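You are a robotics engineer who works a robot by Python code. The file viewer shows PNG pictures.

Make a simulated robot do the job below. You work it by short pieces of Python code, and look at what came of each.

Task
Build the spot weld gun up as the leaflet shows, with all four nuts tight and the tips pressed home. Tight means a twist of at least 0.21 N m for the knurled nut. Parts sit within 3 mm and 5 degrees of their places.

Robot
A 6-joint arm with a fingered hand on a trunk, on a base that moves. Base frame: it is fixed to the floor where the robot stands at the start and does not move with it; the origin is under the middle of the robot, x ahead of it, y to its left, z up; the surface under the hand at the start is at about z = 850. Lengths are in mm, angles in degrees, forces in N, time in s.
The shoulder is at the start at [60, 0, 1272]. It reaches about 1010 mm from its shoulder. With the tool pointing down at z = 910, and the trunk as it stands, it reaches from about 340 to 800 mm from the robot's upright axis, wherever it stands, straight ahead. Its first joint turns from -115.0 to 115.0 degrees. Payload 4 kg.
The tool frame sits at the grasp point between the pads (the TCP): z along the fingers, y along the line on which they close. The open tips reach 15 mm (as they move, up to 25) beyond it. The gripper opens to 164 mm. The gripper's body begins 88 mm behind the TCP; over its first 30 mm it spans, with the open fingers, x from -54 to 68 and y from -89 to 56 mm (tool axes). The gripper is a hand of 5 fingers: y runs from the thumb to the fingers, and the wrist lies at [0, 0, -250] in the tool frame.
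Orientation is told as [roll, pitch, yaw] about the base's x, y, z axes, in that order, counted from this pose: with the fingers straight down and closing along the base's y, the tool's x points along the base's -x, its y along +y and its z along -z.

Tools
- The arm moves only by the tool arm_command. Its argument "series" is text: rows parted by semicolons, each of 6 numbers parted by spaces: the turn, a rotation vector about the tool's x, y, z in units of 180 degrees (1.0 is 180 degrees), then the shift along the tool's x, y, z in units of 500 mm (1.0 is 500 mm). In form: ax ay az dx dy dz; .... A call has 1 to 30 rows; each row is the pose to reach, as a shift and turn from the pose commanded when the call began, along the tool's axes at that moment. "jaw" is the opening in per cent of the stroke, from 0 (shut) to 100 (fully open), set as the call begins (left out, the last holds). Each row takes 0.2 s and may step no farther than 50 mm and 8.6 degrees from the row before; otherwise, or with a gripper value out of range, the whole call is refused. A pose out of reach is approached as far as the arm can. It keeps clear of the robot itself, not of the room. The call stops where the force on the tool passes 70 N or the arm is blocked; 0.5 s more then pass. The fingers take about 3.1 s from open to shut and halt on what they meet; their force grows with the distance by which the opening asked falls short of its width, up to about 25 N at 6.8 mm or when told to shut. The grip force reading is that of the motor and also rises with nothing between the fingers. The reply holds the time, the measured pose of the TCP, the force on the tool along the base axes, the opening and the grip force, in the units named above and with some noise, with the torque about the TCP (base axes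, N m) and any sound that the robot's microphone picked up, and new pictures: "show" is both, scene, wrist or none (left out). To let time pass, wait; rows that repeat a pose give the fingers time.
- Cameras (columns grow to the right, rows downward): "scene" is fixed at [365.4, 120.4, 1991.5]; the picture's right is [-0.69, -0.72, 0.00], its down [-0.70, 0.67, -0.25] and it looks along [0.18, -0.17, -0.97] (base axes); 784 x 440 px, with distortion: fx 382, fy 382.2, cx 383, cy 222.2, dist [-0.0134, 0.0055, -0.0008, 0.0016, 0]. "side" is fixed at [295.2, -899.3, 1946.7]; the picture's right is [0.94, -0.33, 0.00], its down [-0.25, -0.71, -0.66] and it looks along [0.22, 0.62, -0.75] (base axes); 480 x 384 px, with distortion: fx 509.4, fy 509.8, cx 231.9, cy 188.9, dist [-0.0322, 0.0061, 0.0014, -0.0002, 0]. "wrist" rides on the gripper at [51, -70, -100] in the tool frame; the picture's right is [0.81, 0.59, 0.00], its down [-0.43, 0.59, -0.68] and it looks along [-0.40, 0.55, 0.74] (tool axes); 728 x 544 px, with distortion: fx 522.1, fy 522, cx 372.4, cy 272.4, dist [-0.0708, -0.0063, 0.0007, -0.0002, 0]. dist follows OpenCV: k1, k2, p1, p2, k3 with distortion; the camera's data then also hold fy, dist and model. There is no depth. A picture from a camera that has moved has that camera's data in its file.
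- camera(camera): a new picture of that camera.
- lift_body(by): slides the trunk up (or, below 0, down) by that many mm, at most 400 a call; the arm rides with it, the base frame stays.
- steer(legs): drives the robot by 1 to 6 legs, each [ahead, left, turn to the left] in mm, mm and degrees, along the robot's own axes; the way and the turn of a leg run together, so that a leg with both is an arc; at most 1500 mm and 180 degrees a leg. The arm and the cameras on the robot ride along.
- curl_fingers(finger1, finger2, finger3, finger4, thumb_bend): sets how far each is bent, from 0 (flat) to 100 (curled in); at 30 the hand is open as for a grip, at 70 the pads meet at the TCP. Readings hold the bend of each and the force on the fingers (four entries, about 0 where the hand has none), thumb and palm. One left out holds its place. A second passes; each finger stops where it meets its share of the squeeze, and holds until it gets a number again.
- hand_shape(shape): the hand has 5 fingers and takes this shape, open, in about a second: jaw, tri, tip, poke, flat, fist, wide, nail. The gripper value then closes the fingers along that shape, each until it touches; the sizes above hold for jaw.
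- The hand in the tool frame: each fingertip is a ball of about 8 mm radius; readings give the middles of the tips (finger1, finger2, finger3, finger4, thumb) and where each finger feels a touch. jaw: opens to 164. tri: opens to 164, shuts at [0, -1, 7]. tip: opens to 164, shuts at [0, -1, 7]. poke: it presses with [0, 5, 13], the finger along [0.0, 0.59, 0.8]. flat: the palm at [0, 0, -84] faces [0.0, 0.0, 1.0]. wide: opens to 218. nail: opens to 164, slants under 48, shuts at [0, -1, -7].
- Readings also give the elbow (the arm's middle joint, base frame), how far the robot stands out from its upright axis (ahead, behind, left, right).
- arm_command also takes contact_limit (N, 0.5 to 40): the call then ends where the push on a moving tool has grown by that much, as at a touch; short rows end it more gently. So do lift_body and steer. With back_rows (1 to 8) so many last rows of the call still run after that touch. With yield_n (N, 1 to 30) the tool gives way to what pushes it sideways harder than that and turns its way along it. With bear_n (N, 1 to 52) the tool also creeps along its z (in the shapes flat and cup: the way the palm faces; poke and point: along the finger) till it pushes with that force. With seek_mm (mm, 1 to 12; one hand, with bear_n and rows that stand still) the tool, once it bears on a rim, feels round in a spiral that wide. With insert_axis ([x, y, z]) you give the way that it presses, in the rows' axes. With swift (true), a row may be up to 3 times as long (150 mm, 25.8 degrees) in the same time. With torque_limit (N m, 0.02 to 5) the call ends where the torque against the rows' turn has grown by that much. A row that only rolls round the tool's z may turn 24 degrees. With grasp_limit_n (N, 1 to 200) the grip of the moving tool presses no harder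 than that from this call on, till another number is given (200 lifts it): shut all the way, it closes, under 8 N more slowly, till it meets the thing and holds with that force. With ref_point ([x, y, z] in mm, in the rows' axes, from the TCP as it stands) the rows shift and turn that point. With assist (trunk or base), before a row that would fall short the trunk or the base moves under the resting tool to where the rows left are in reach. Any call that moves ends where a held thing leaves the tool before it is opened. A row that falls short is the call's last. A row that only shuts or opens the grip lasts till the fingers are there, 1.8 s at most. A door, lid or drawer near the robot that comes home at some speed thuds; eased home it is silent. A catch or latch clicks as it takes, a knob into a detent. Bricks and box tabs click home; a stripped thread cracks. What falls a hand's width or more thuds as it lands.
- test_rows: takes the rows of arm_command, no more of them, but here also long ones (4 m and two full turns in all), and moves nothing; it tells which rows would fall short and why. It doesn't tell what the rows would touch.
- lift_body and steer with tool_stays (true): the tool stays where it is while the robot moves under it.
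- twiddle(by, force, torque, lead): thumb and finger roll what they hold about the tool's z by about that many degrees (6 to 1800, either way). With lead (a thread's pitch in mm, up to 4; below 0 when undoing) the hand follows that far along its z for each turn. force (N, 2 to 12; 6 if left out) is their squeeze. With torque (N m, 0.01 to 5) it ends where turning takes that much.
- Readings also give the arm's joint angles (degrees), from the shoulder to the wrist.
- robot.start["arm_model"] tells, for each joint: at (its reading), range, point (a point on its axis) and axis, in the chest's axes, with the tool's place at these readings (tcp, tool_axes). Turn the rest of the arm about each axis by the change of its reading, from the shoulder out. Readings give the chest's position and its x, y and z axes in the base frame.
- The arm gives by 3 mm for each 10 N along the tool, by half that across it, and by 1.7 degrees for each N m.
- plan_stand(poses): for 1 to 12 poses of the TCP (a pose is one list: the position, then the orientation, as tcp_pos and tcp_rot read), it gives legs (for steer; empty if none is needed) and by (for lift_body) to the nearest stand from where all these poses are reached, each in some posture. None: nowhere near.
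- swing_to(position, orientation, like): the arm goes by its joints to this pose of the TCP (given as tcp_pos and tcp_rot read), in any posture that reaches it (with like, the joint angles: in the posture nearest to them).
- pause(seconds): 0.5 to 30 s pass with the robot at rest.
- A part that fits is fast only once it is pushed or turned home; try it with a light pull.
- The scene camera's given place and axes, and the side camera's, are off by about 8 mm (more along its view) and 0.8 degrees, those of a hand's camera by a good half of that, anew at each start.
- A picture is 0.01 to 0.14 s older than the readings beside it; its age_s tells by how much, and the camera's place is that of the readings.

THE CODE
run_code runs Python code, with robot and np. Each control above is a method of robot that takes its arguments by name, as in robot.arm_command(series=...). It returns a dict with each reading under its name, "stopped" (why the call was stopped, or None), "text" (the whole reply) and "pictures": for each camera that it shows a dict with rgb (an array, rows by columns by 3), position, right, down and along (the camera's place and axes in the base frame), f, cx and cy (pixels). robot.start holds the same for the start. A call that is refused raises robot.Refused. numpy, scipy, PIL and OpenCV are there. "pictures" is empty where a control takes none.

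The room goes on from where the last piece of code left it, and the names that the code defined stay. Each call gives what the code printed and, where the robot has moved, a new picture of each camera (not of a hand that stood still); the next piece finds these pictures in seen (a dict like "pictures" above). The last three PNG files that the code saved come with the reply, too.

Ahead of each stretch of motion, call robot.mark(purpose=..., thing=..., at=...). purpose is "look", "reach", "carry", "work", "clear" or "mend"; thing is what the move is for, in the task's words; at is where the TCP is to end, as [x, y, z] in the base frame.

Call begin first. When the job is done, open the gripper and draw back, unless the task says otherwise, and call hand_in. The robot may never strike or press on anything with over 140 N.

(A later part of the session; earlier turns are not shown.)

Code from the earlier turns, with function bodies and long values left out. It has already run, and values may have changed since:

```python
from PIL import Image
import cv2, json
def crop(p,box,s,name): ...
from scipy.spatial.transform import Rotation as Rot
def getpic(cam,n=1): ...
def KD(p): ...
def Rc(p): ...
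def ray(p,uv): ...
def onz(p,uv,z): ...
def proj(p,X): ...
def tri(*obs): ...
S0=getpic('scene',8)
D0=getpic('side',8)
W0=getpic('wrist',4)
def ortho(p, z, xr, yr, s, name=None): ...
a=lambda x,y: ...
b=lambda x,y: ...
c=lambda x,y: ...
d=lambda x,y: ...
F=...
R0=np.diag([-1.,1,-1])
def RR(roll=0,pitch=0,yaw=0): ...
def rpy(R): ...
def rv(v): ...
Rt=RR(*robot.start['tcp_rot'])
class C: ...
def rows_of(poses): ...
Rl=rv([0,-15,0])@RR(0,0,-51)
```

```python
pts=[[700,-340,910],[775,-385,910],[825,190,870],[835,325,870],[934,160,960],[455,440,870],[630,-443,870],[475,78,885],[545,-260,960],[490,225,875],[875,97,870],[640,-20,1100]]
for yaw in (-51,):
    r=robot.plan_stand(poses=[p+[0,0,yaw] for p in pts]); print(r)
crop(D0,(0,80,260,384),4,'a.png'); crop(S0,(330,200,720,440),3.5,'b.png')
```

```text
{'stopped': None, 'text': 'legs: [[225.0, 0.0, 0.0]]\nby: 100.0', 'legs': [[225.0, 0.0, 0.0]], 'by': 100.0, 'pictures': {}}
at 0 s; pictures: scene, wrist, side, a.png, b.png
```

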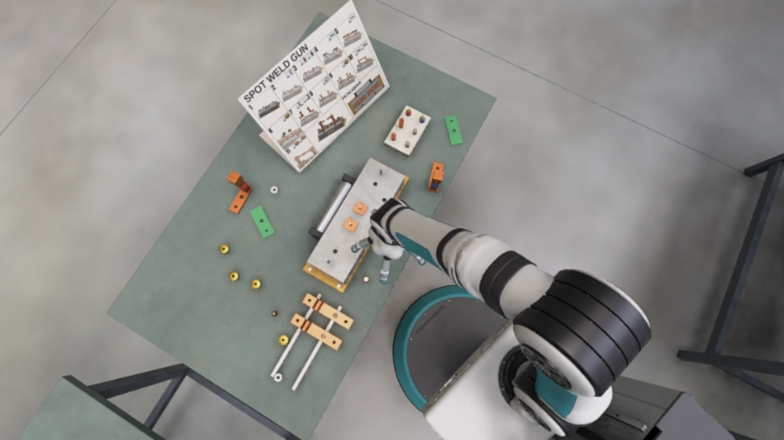

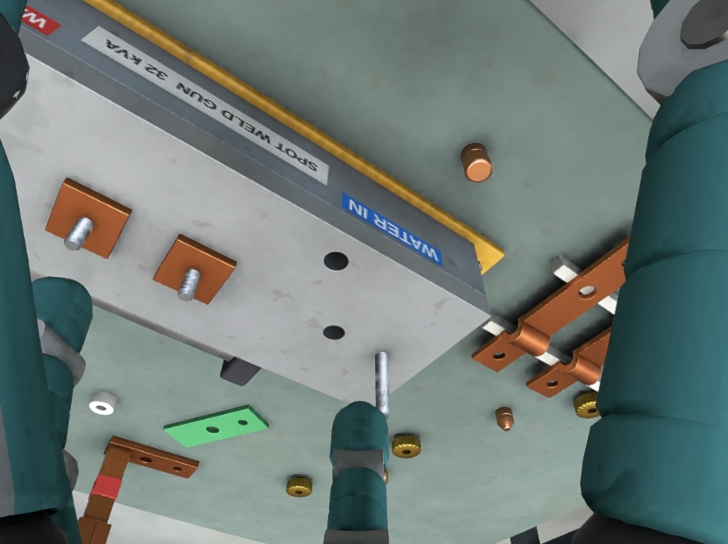

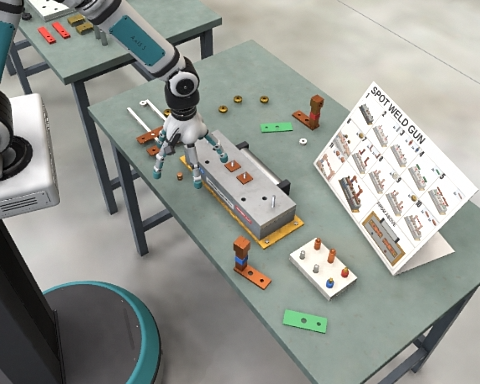

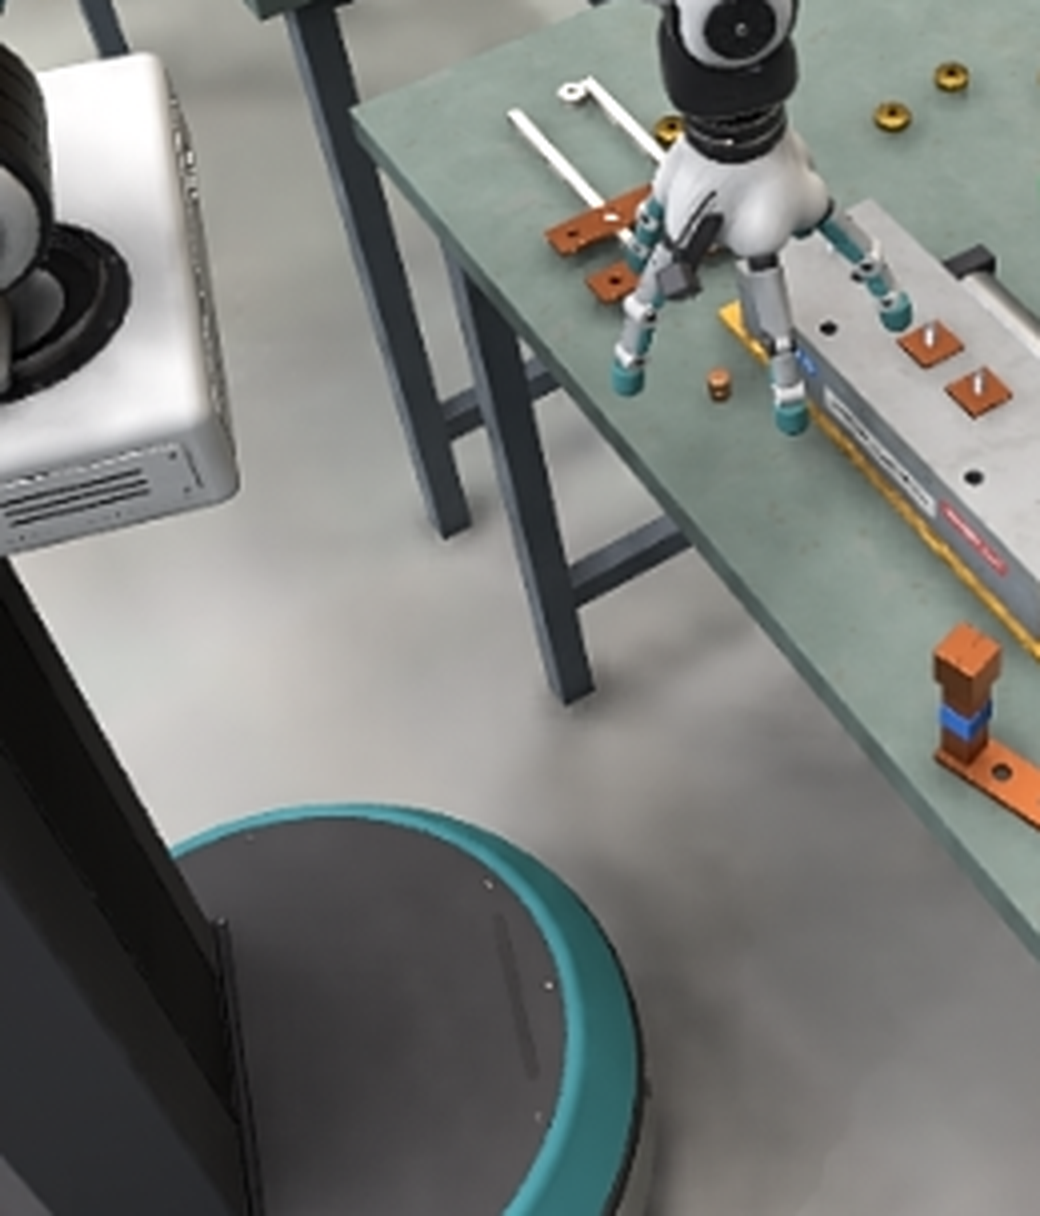

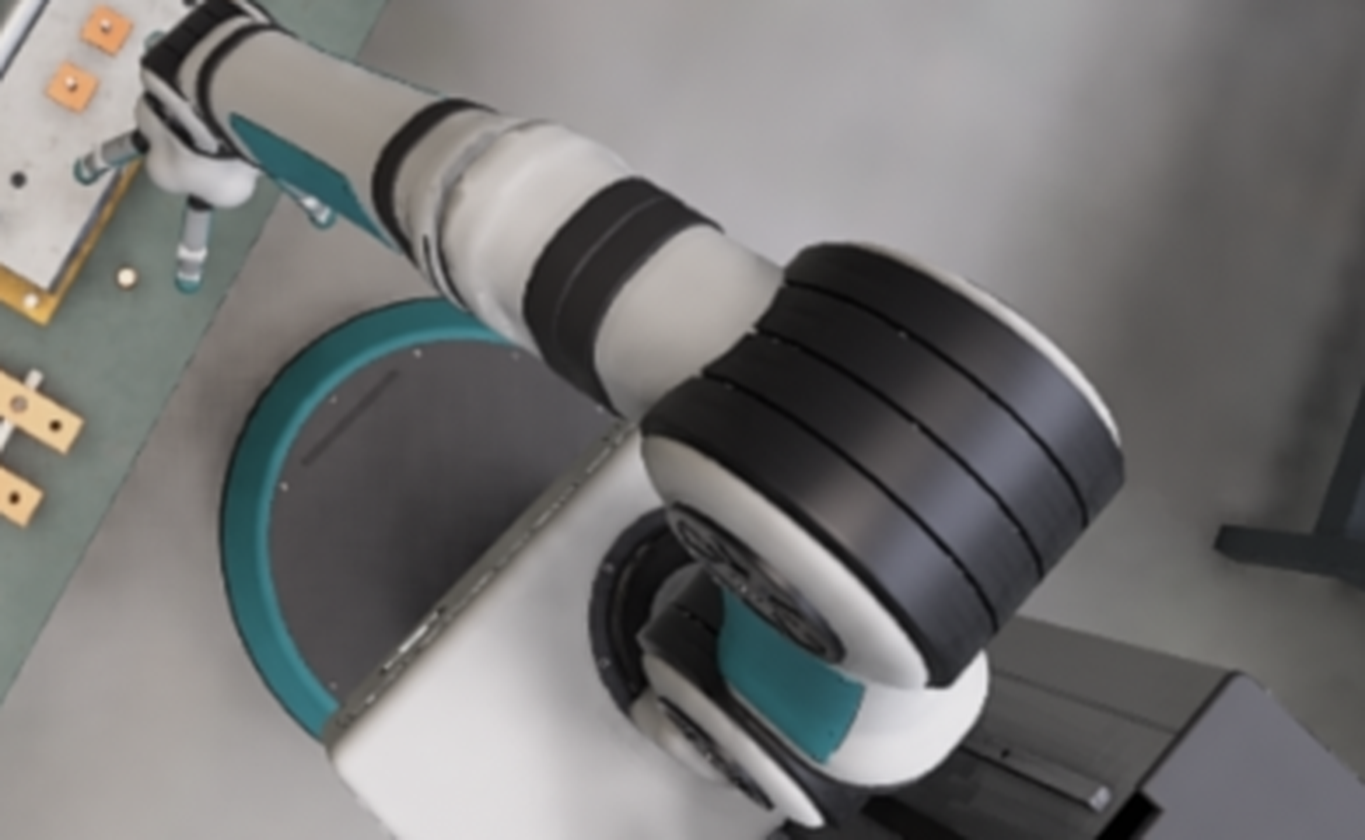

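```python
pts={'dow':[700,-340,910],'red':[775,-385,910],'greenL':[825,190,870],'nut':[835,325,870],'armR':[934,160,960],'wash':[455,440,870],'greenR':[630,-443,870],'tip':[475,78,885],'tipup':[500,78,1080],'armB':[545,-260,960],'strap':[490,225,875],'w2':[875,97,870],'mid':[615,-20,1120],'L':[570,110,1080]}
for sh in ([120,0,0],[170,0,0],[170,0,60],[200,0,60],[190,-60,60]):
    bad=[]
    for k,p in pts.items():
        t=robot.test_rows(series=rows_of([(np.array(p)-sh,RR(0,0,-51))]))['text']
        if not t.startswith('every'): bad.append((k,t[24:110]))
    print(sh); [print('   ',b) for b in bad]
```

```text
[120, 0, 0]
    ('armR', '(row 1: joint 5 at its end (1 is at the shoulder); short by 11.0 mm and 1.0 degrees; n')
[170, 0, 0]
    ('tip', '(row 1: joint 3 at its end (1 is at the shoulder); short by 11.0 mm and 2.0 degrees; t')
    ('tipup', '(row 1: joint 3 at its end (1 is at the shoulder); short by 14.0 mm and 4.0 degrees; t')
[170, 0, 60]
    ('tipup', '(row 1: joint 3 at its end (1 is at the shoulder); short by 20.0 mm and 6.0 degrees; t')
[200, 0, 60]
    ('tipup', '(row 1: joint 3 at its end (1 is at the shoulder); short by 56.0 mm and 14.0 degrees; ')
[190, -60, 60]
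    ('tipup', '(row 1: joint 3 at its end (1 is at the shoulder); short by 24.0 mm and 5.0 degrees; t')
at 0 s; pictures: scene, wrist, side
```

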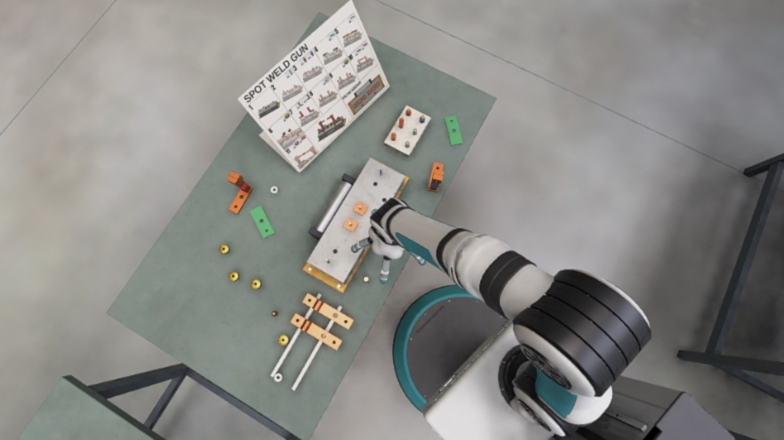

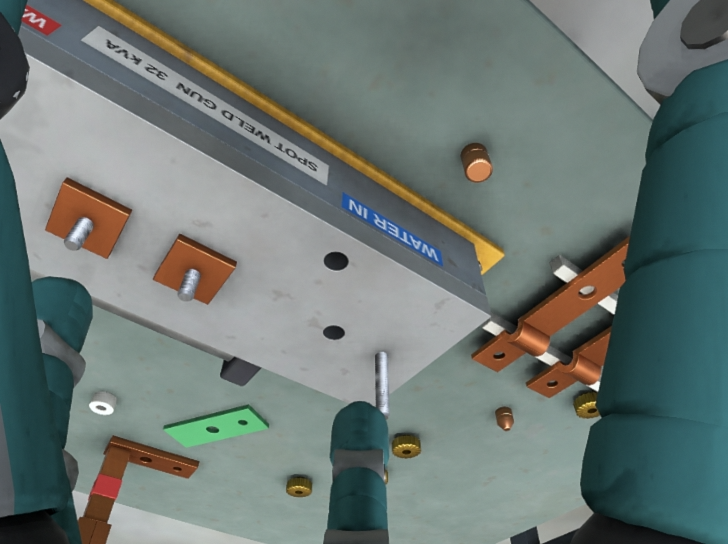

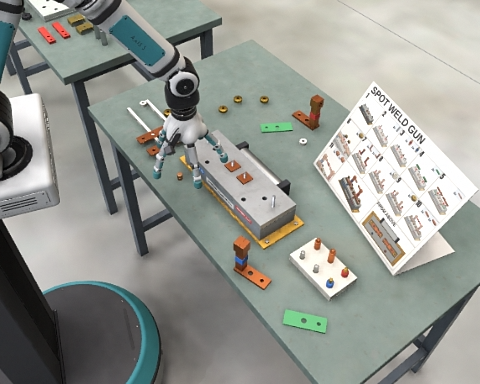

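```python
from scipy.spatial.transform import Slerp
import pickle
PICS={'W0':W0,'S0':S0,'D0':D0}; LOG=[]
W0['r']={k:v for k,v in robot.start.items() if k!='pictures'}
def brief(r,full=False):
    if full: print(r['text']); return
    s='t=%.1f pos %s rot %s F %s T %s gap %.1f gf %.1f ff %s'%(r['t'],r['tcp_pos'],r['tcp_rot'],r['ft_force'],r['torque'],r['finger_gap'],r['gripper_force'],r['finger forces'])
    known={'stopped','text','t','tcp_pos','tcp_rot','ft_force','torque','finger_gap','gripper_force','shape','bend','finger forces','fingertips','joint angles','elbow','trunk travel left (down, up)','robot x, y, heading','stands out','chest position','chest axes','pictures'}
    print(s)
    if r['stopped']: print('   STOPPED:',r['stopped'])
    for k in r:
        if k not in known: print('   ',k,':',r[k])
def rec(r,q=False,full=False):
    C.last=r; LOG.append({k:v for k,v in r.items() if k!='pictures'})
    if not q: brief(r,full)
    return r
CAMP=np.array([51.,-70,-100]); CAMR=None
def snap(name,n=2):
    p=getpic('wrist',n); p['r']={k:v for k,v in C.last.items() if k!='pictures'}; p['cmd']=(C.p.copy(),C.R.copy()); PICS[name]=p; return p
def sync(r=None):
    r=r or C.last; C.p=np.array(r['tcp_pos'],float); C.R=RR(*r['tcp_rot'])
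robot.mark(purpose='reach',thing='stand that reaches all parts of the spot weld gun',at=[630,0,1030])
r=rec(robot.steer(legs=[[150,0,0]]),full=True); sync()
snap('W1')
r=rec(robot.hand_shape(shape='tip'),full=True)
snap('W1b')
crop(PICS['W1'],(0,0,728,544),1.5,'a.png')
for k in ('W1','W1b'): print(PICS[k]['position'],PICS[k]['along'],PICS[k]['right'])
```

```text
t: 2.0
tcp_pos: [631.1, 2.1, 1029.7]
tcp_rot: [-0.1, 0.2, 0.0]
ft_force: [1.7, -0.4, 0.2]
torque: [-0.01, -0.01, 0.05]
finger_gap: 164.1
gripper_force: 0.2
shape: jaw
bend: [30.0, 30.0, 30.0, 30.0, 30.0]
finger forces: [0.0, 0.0, 0.1, 0.0, 0.0, 0.1]
fingertips: [[84.8, -27.8, 6.3], [53.5, 73.8, 7.7], [-53.1, 74.0, 6.6], [-85.4, -28.0, 7.3], [0.0, -89.6, 7.1]]
joint angles: [-0.1, 19.9, 0.0, 125.4, -0.1, 34.9, -89.8]
elbow: [365.6, 0.9, 1589.2]
trunk travel left (down, up): [-800.0, 190.0]
robot x, y, heading: [149.8, -1.9, 0.2]
stands out: [577.0, 331.0, 308.0, 308.0]
chest position: [152.8, 1.7, 1270.9]
chest axes: [[1.0, 0.0, -0.0015], [0.0, 1.0, -0.0008], [0.0015, 0.0008, 1.0]]
t: 2.9
tcp_pos: [630.7, 2.1, 1030.1]
tcp_rot: [-0.1, 0.1, 0.0]
ft_force: [0.0, 0.1, 0.7]
torque: [0.02, 0.01, 0.0]
finger_gap: 164.1
gripper_force: 0.1
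shape: tip
bend: [6.0, 30.0, 30.0, 6.0, 21.0]
finger forces: [0.0, 0.0, 0.0, 0.0, 0.0, 0.0]
fingertips: [[110.9, -36.0, -8.4], [53.5, 73.8, 7.7], [-53.1, 74.0, 6.6], [-111.5, -35.9, -8.8], [0.0, -89.6, 7.1]]
joint angles: [-0.1, 19.8, 0.0, 125.4, -0.1, 34.8, -89.8]
elbow: [366.5, -1.1, 1592.2]
trunk travel left (down, up): [-800.0, 190.0]
robot x, y, heading: [149.8, -1.8, 0.2]
stands out: [604.0, 331.0, 308.0, 308.0]
chest position: [152.3, 1.7, 1270.9]
chest axes: [[1.0, 0.0, -0.0012], [0.0, 1.0, -0.0008], [0.0012, 0.0008, 1.0]]
[ 581.   -68.1 1129.2] [ 0.4   0.55 -0.74] [-0.81  0.59  0.  ]
[ 580.6  -68.1 1129.5] [ 0.4   0.55 -0.74] [-0.81  0.59 -0.  ]
at 3 s; pictures: scene, wrist, side, a.png
```

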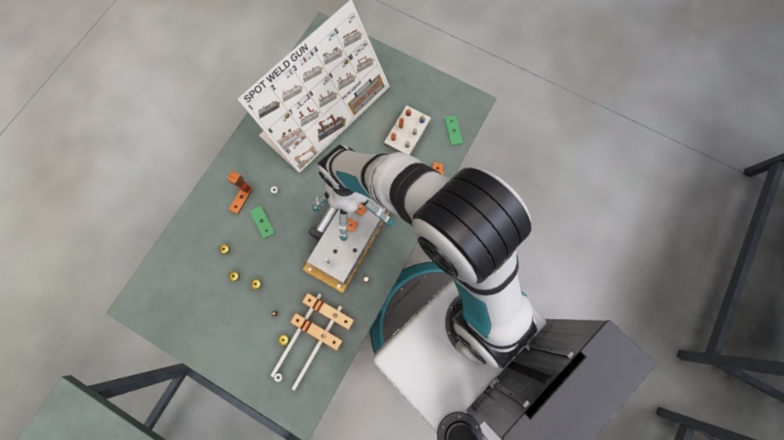

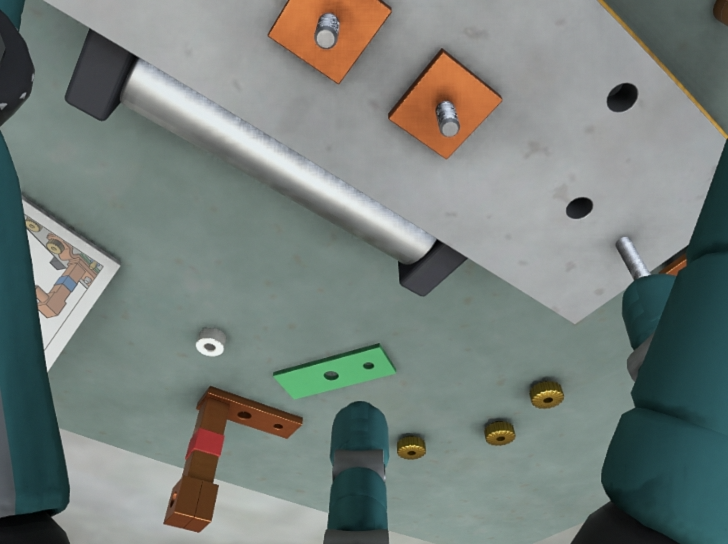

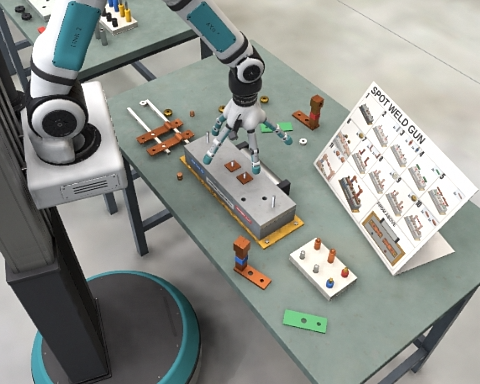

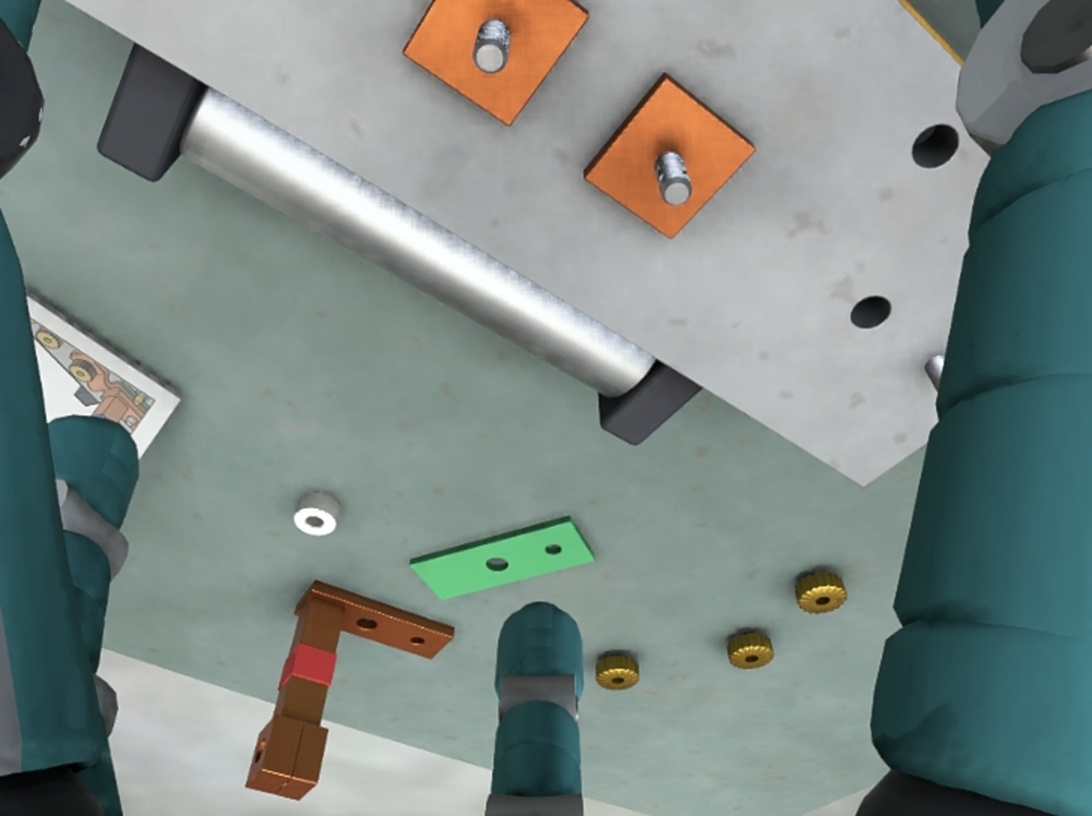

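```python
from scipy.interpolate import PchipInterpolator
def path(way,step=40.,ang=7.5,nmin=2,r=25.,slow_end=True):
    """way: list of (p,R); a flowing path from the commanded pose, corners rounded by r"""
    Ps=[C.p]+[np.array(w[0],float) for w in way]; Rs=[C.R]+[w[1] for w in way]
    # dense polyline in pose space
    dp=[Ps[0]]; dr=[Rs[0]]
    n=len(Ps)
    def interp(i,t):
        return Ps[i]+(Ps[i+1]-Ps[i])*t, Rs[i]@Rot.from_rotvec(Rot.from_matrix(Rs[i].T@Rs[i+1]).as_rotvec()*t).as_matrix()
    L=[max(np.linalg.norm(Ps[i+1]-Ps[i]),1e-6) for i in range(n-1)]
    for i in range(n-1):
        t0=0 if i==0 else min(r/L[i],.45); t1=1 if i==n-2 else 1-min(r/L[i],.45)
        for t in np.linspace(t0,t1,40)[1:]:
            p,R=interp(i,t); dp.append(p); dr.append(R)
        if i<n-2:
            t2=min(r/L[i+1],.45)
            for s in np.linspace(0,1,21)[1:]:
                pa,Ra=interp(i,t1+(1-t1)*s); pb,Rb=interp(i+1,t2*s)
                dp.append(pa+(pb-pa)*s); dr.append(Ra@Rot.from_rotvec(Rot.from_matrix(Ra.T@Rb).as_rotvec()*s).as_matrix())
    dp=np.array(dp); Rr=Rot.from_matrix(np.array(dr))
    ds=np.maximum(np.linalg.norm(np.diff(dp,axis=0),axis=1)/step,np.degrees((Rr[:-1].inv()*Rr[1:]).magnitude())/ang)+1e-9
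    s=np.r_[0,np.cumsum(ds)]; T=s[-1]
    for N in range(max(nmin,int(np.ceil(T))),200):
        w=np.ones(N)
        if N>=4: w[0]=.5; w[-1]=.3; w[-2]=.7
        elif N>=2: w[-1]=.6
        w=w/w.sum()*T
        if w.max()<=1.0+1e-6: break
    ss=np.minimum(np.cumsum(w),T); sl=Slerp(s,Rr)
    return [(np.array([np.interp(x,s,dp[:,k]) for k in range(3)]),sl(x).as_matrix()) for x in ss]
def jaw_of(gap): return float(np.clip(gap/164.*100,0,100))
def run(poses,gap=None,q=False,**kw):
    if gap is not None: kw['jaw']=jaw_of(gap)
    r=robot.arm_command(series=rows_of(poses),**kw); rec(r,q)
    if r['stopped'] or any(k in kw for k in('bear_n','yield_n','seek_mm')) or 'short' in r['text']: sync(r)
    else: C.p,C.R=np.array(poses[-1][0],float),poses[-1][1]
    return r
def go(way,gap=None,step=40.,ang=7.5,nmin=2,r=25.,hold=0,check=True,**kw):
    ps=path(way,step,ang,nmin,r); ps+= [ps[-1]]*hold
    if check:
        sub=ps if len(ps)<=30 else ps[::2]+[ps[-1]]
        t=robot.test_rows(series=rows_of(sub[-30:]))['text']
        if not t.startswith('every'): raise Exception(t)
    while len(ps)>30:
        res=run(ps[:30],gap,**kw); ps=ps[30:]
        if res['stopped']: return res
    return run(ps,gap,**kw)
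CAMR=np.array([[0.8089,-0.4326,-0.398],[0.5879,0.5949,0.5481],[-0.0004,-0.6774,0.7357]])
def vcam(p,R):
    d=dict(PICS['W0']); M=R@CAMR; d.update(position=np.array(p)+R@CAMP,right=M[:,0],down=M[:,1],along=M[:,2]); return d
LF=np.array([[1009,16,1125],[1032,-397,1125],[862,5,872],[884,-406,872.]])
Rl=rv([0,0,3])@rv([0,-15,0])@RR(0,0,-54)
for tp in ([720,-205,1150],[715,-210,1165],[700,-215,1170]):
    print(tp,proj(vcam(tp,Rl),LF).round(0).tolist())
```

```text
[720, -205, 1150] [[634.0, 445.0], [108.0, 445.0], [622.0, 78.0], [114.0, 79.0]]
[715, -210, 1165] [[632.0, 428.0], [121.0, 429.0], [620.0, 72.0], [127.0, 73.0]]
[700, -215, 1170] [[628.0, 427.0], [135.0, 428.0], [617.0, 84.0], [140.0, 84.0]]
at 3 s; pictures: none, as the robot has not moved
```

```python
robot.mark(purpose='look',thing='leaflet',at=[725,-190,1165])
go([([725,-190,1165],Rl)])
p=snap('L1',6)
im=Image.fromarray(p['rgb']).rotate(180); im.resize((1456,1088),Image.LANCZOS).save('a.png')
```

```text
t=5.9 pos [724.5, -190.2, 1166.6] rot [12.0, -8.8, -51.7] F [-0.1, -0.5, 0.0] T [0.02, -0.02, 0.01] gap 164.0 gf 0.1 ff [0.1, 0.0, 0.0, 0.0, 0.0, 0.1]
    joints allow a turn about the tool's z of : [240.0, -100.0]
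at 6 s; pictures: scene, wrist, side, a.png
```

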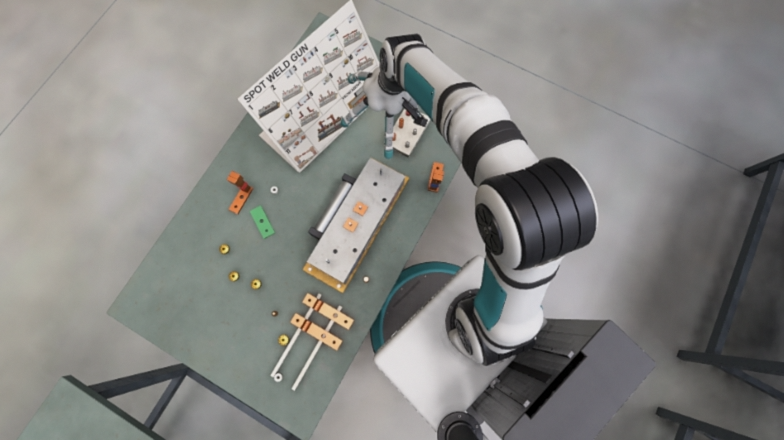

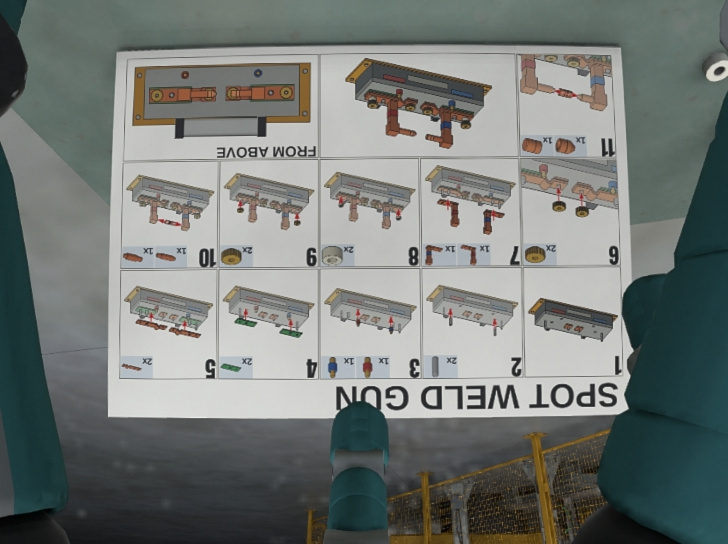

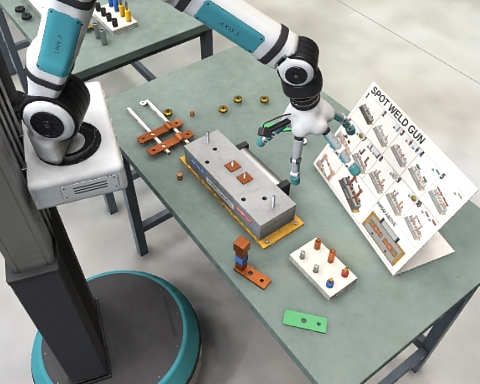

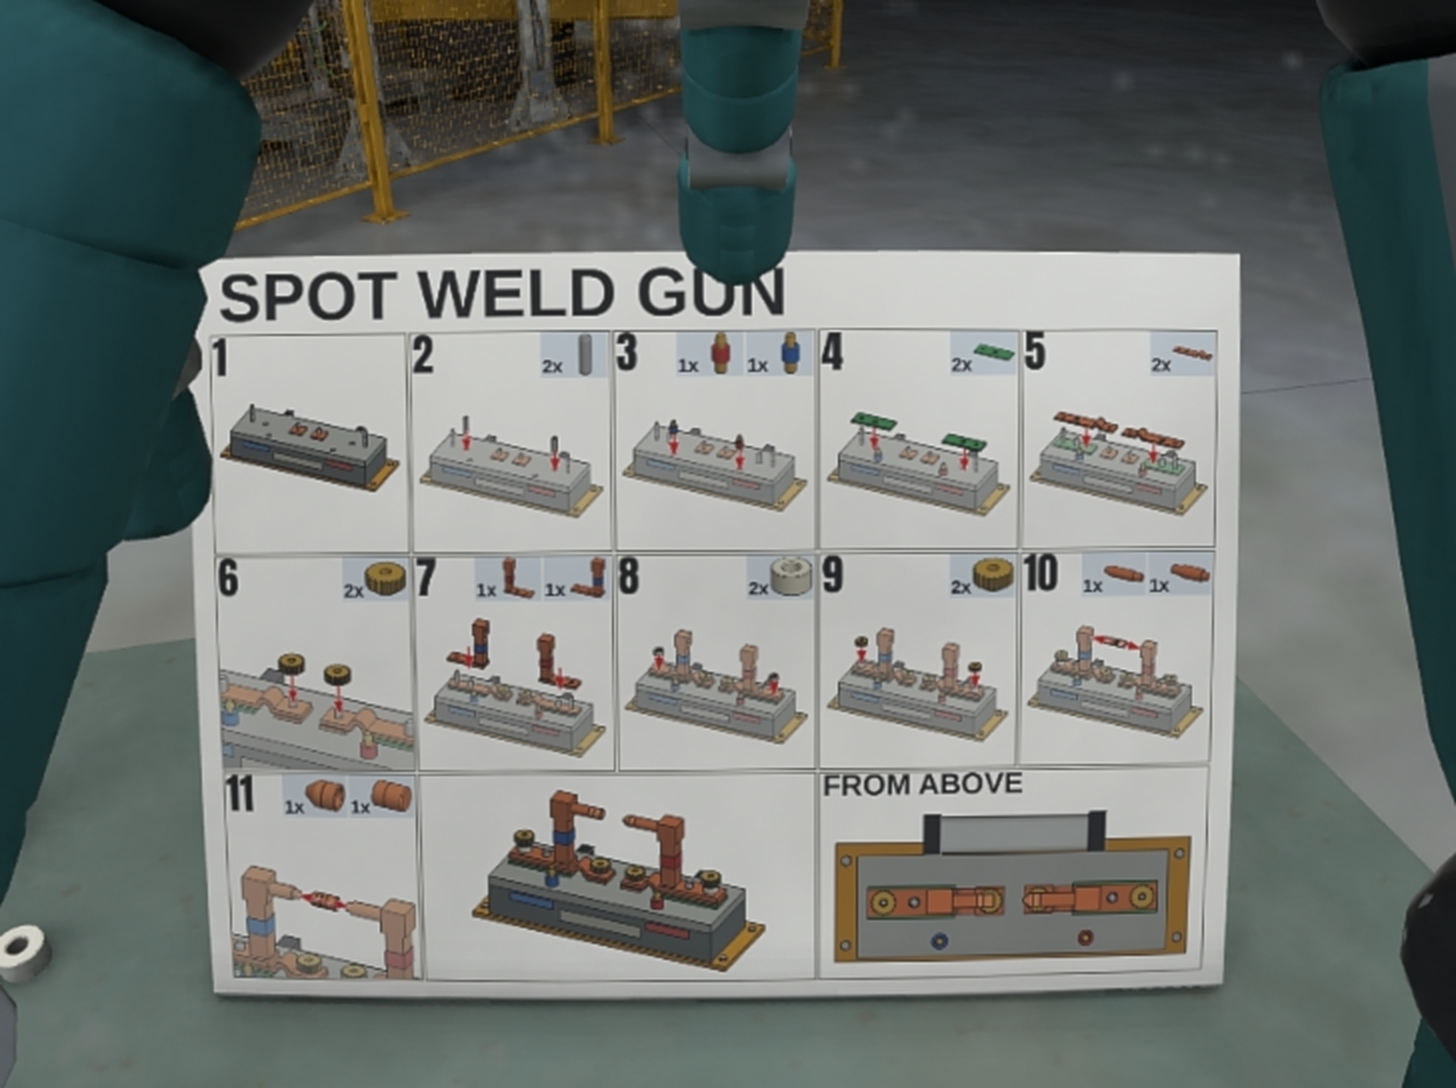

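```python
A=np.array(Image.fromarray(PICS['L1']['rgb']).rotate(180))
crop(A,(105,380,410,495),5,'a.png'); crop(A,(405,270,615,490),6,'b.png'); crop(A,(105,160,410,390),5,'c.png')
S1=getpic('scene',6); D1=getpic('side',6); PICS['S1']=S1; PICS['D1']=D1
```

```text
at 6 s; pictures: a.png, b.png, c.png
```

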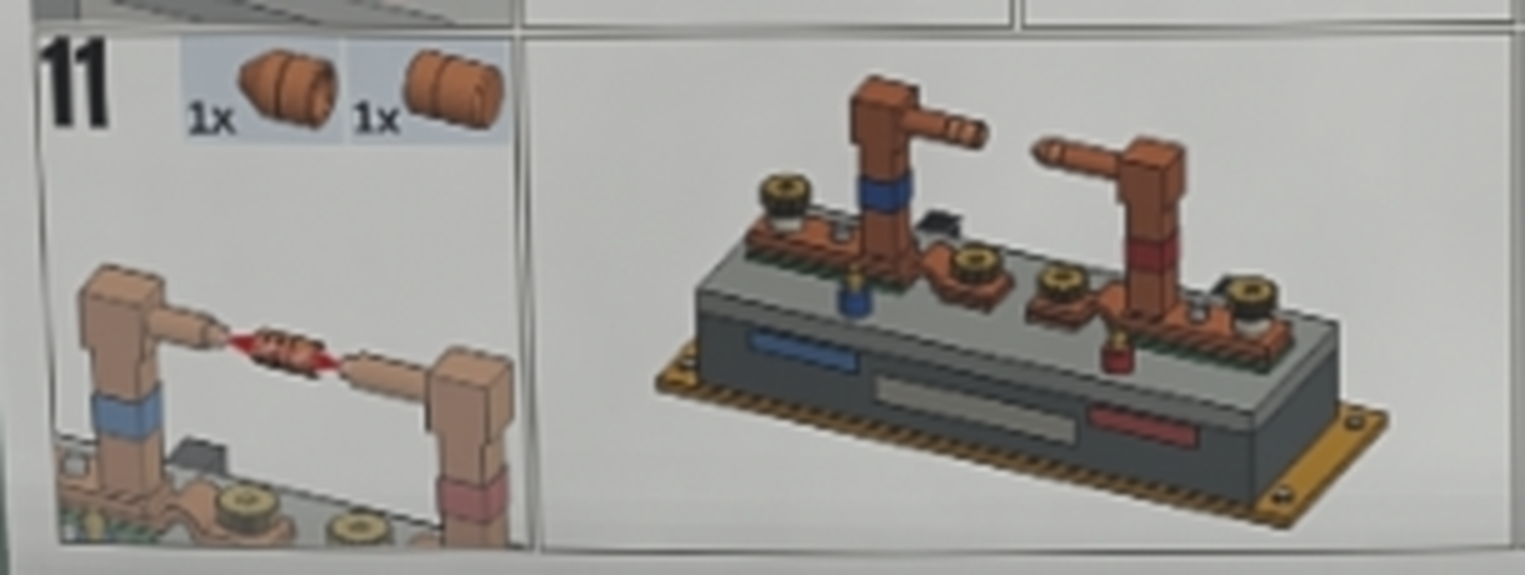

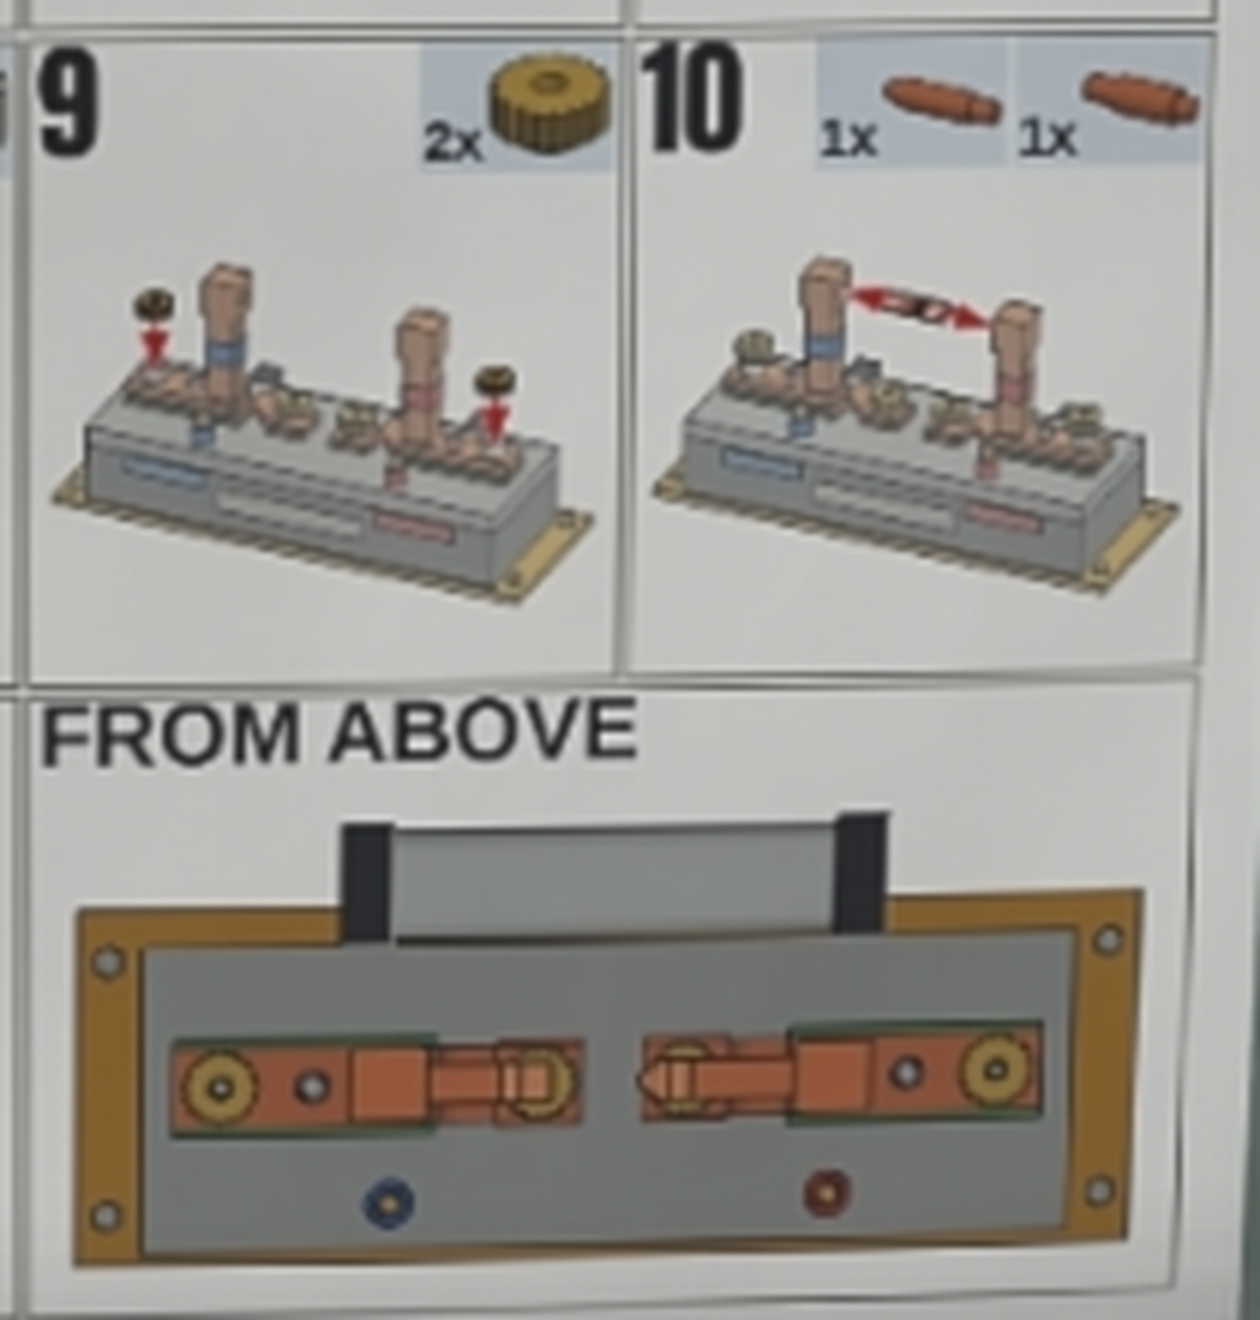

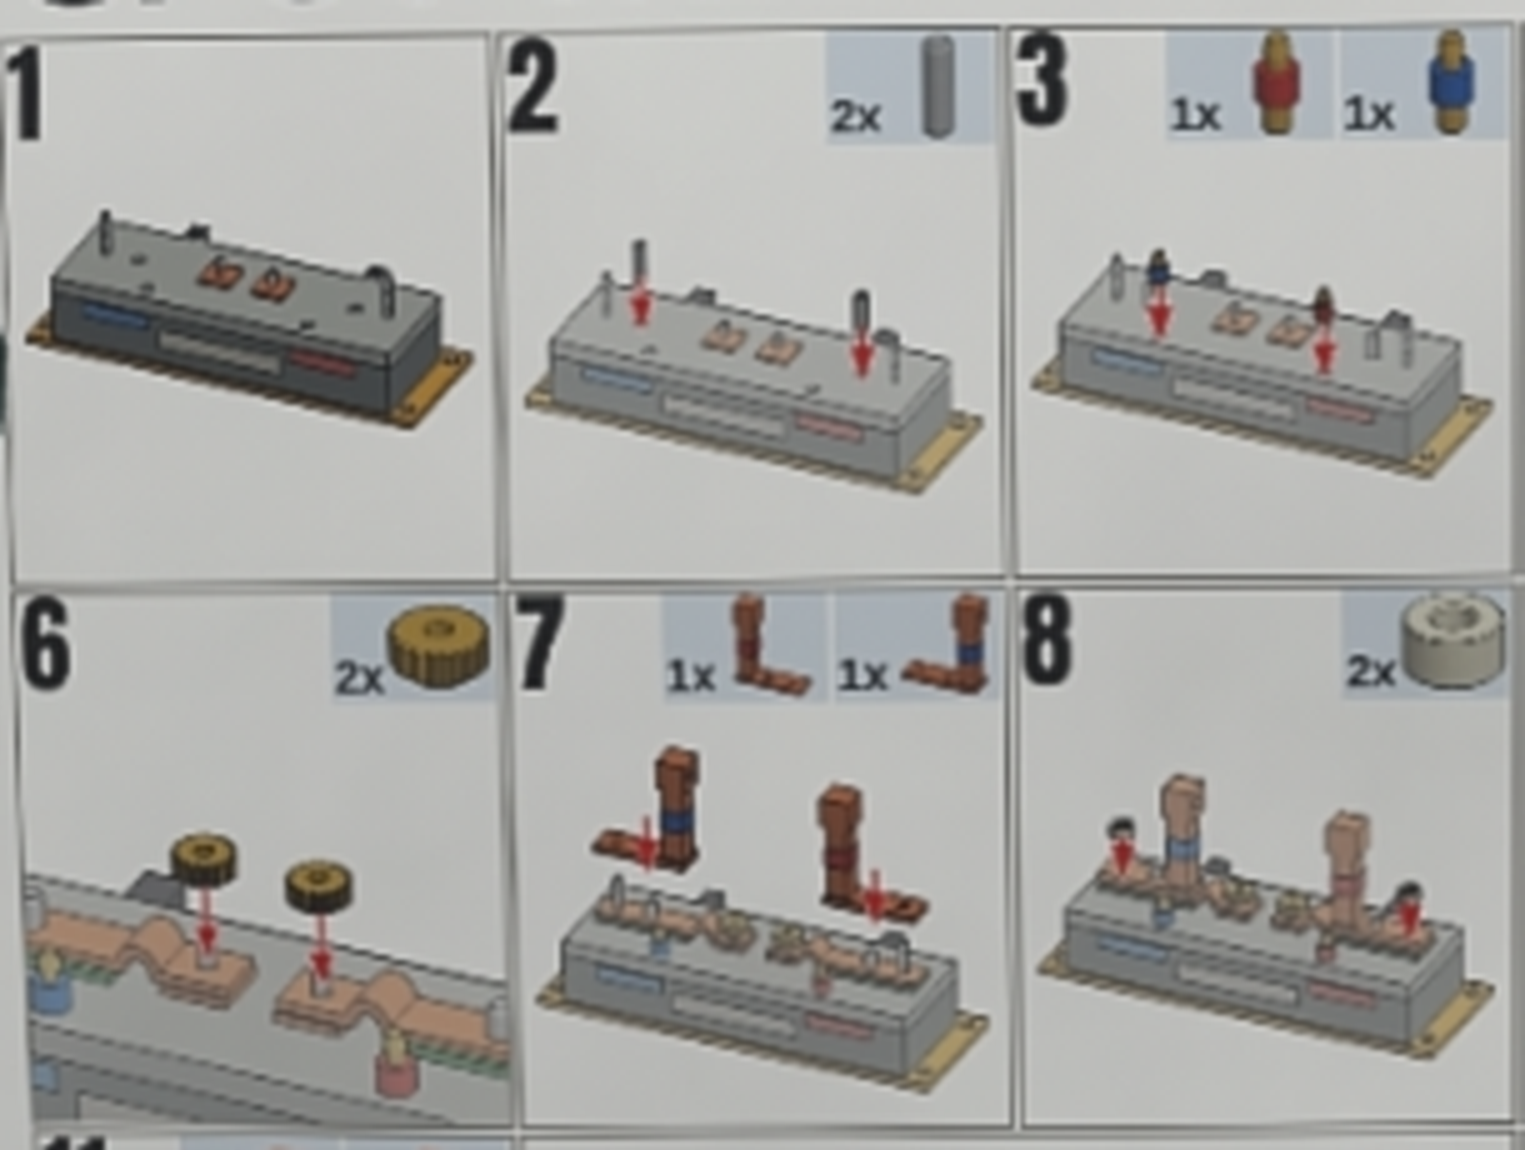

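```python
def zoom(p,pts,half=20,s=8,name='a.png',cols=5,marks=True):
    """tiles around pts (dict name->uv), with pixel ticks"""
    rgb=p['rgb'] if isinstance(p,dict) else p
    tiles=[]
    for k,(u,v) in pts.items():
        M=np.array([[s,0,(half-u)*s],[0,s,(half-v)*s]],float)
        t=cv2.warpAffine(rgb,M,(2*half*s,2*half*s),flags=cv2.INTER_CUBIC); c=half*s
        if marks:
            cv2.line(t,(c-7,c),(c+7,c),(255,0,255),1); cv2.line(t,(c,c-7),(c,c+7),(255,0,255),1)
        cv2.putText(t,'%s %.1f,%.1f'%(k,u,v),(3,14),0,.45,(255,255,0),1); t[-1]=255;t[:,-1]=255; tiles.append(t)
    cols=min(cols,len(tiles))
    while len(tiles)%cols: tiles.append(np.zeros_like(tiles[0]))
    Image.fromarray(np.vstack([np.hstack(tiles[i:i+cols]) for i in range(0,len(tiles),cols)])).save(name)
def blob(p,uv,rad,dark=True,chan=None,frac=.5,s=4):
    """subpixel centre of a dark (or bright) blob; ellipse fit"""
    g=p['rgb'].astype('f4'); g=g.mean(2) if chan is None else chan(g)
    u,v=uv; M=np.array([[s,0,(rad-u)*s],[0,s,(rad-v)*s]],float); n=int(2*rad*s)
    t=cv2.warpAffine(g,M,(n,n),flags=cv2.INTER_CUBIC,borderMode=cv2.BORDER_REPLICATE)
    if not dark: t=-t
    c=n//2; inner=np.median(t[c-s:c+s,c-s:c+s]); outer=np.median(np.r_[t[0],t[-1],t[:,0],t[:,-1]])
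    m=(t<inner+(outer-inner)*frac).astype('u1'); nl,lab=cv2.connectedComponents(m); m=(lab==lab[c,c]).astype('u1')
    cn=max(cv2.findContours(m,0,1)[0],key=len); cn=cv2.convexHull(cn) if False else cn
    (x,y),(a_,b_),th=cv2.fitEllipse(cn)
    return np.array([x/s+u-rad,y/s+v-rad]),(a_/s,b_/s)
def corner(p,uv,w=4):
    g=cv2.cvtColor(p['rgb'],cv2.COLOR_RGB2GRAY)
    return cv2.cornerSubPix(g,np.array([[uv]],'f4'),(w,w),(-1,-1),(3,40,1e-3))[0,0].astype(float)
OB={}
p=PICS['W0']; OB['W0']={'dL':blob(p,(333,332),20)[0],'wL':blob(p,(336,260),20)[0],'g1':blob(p,(212.5,429.5),10,chan=lambda g:g[...,1],frac=.3)[0],'g2':blob(p,(243,422.5),8,chan=lambda g:g[...,1],frac=.3)[0],
 'wash':blob(p,(101,407.5),7,frac=.4)[0],'pLa':corner(p,(153,279)),'pLb':corner(p,(207,304)),'pRb':corner(p,(107,258)),'pRa':corner(p,(45,229)),'cFL':np.array([491,316.])}
p=PICS['W1b']; OB['W1b']={'dL':blob(p,(579,208),22)[0],'wL':blob(p,(622,97),24)[0],'g1':blob(p,(331,376),11,chan=lambda g:g[...,1],frac=.3)[0],'g2':blob(p,(368.5,366),9,chan=lambda g:g[...,1],frac=.3)[0],
 'wash':blob(p,(209.5,347.5),8,frac=.4)[0],'pLa':corner(p,(389,118)),'pLb':corner(p,(447,158)),'pRb':corner(p,(339,83)),'pRa':corner(p,(268,34)),'cBL':corner(p,(576,324)),'lBL':corner(p,(120,266))}
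p=PICS['L1']; OB['L1']={'lBL':corner(p,(620,47)),'lBR':corner(p,(116,52)),'lTR':corner(p,(108,416)),'wash':blob(p,(718,71),9,frac=.4)[0]}
zoom(PICS['W0'],OB['W0'],18,8,'a.png');zoom(PICS['W1b'],OB['W1b'],18,8,'b.png',6);zoom(PICS['L1'],OB['L1'],18,8,'c.png')
for k in OB['W0']:
    if k in OB['W1b']: print(k,tri((PICS['W0'],OB['W0'][k]),(PICS['W1b'],OB['W1b'][k])))
print(tri((PICS['L1'],OB['L1']['lBL']),(PICS['W1b'],OB['W1b']['lBL'])))
```

```text
dL (array([585.2 , 106.75, 926.21]), [array([-0.2, -0.4]), array([0.2, 0.4])])
wL (array([549.24,  64.01, 925.69]), [array([-0.2, -0.3]), array([0.2, 0.4])])
g1 (array([826.01, 208.34, 859.28]), [array([-0. , -0.2]), array([0.1, 0.1])])
g2 (array([791.97, 216.54, 858.79]), [array([-0. , -0.2]), array([0.1, 0.1])])
wash (array([873.73, 115.09, 866.73]), [array([0.1, 0. ]), array([-0. , -0.1])])
pLa (array([632.06,  13.02, 932.14]), [array([0.2, 0.2]), array([-0.3, -0.4])])
pLb (array([622.6 ,  43.39, 932.12]), [array([0., 0.]), array([-0.1, -0.1])])
pRb (array([639.22, -10.37, 932.57]), [array([0.2, 0.1]), array([-0.2, -0.3])])
pRa (array([648.79, -40.48, 932.4 ]), [array([0.5, 0.4]), array([-0.5, -0.7])])
(array([845.78,  13.97, 876.03]), [array([2.2, 2.6]), array([-0.4, -4.1])])
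at 6 s; pictures: a.png, b.png, c.png
```

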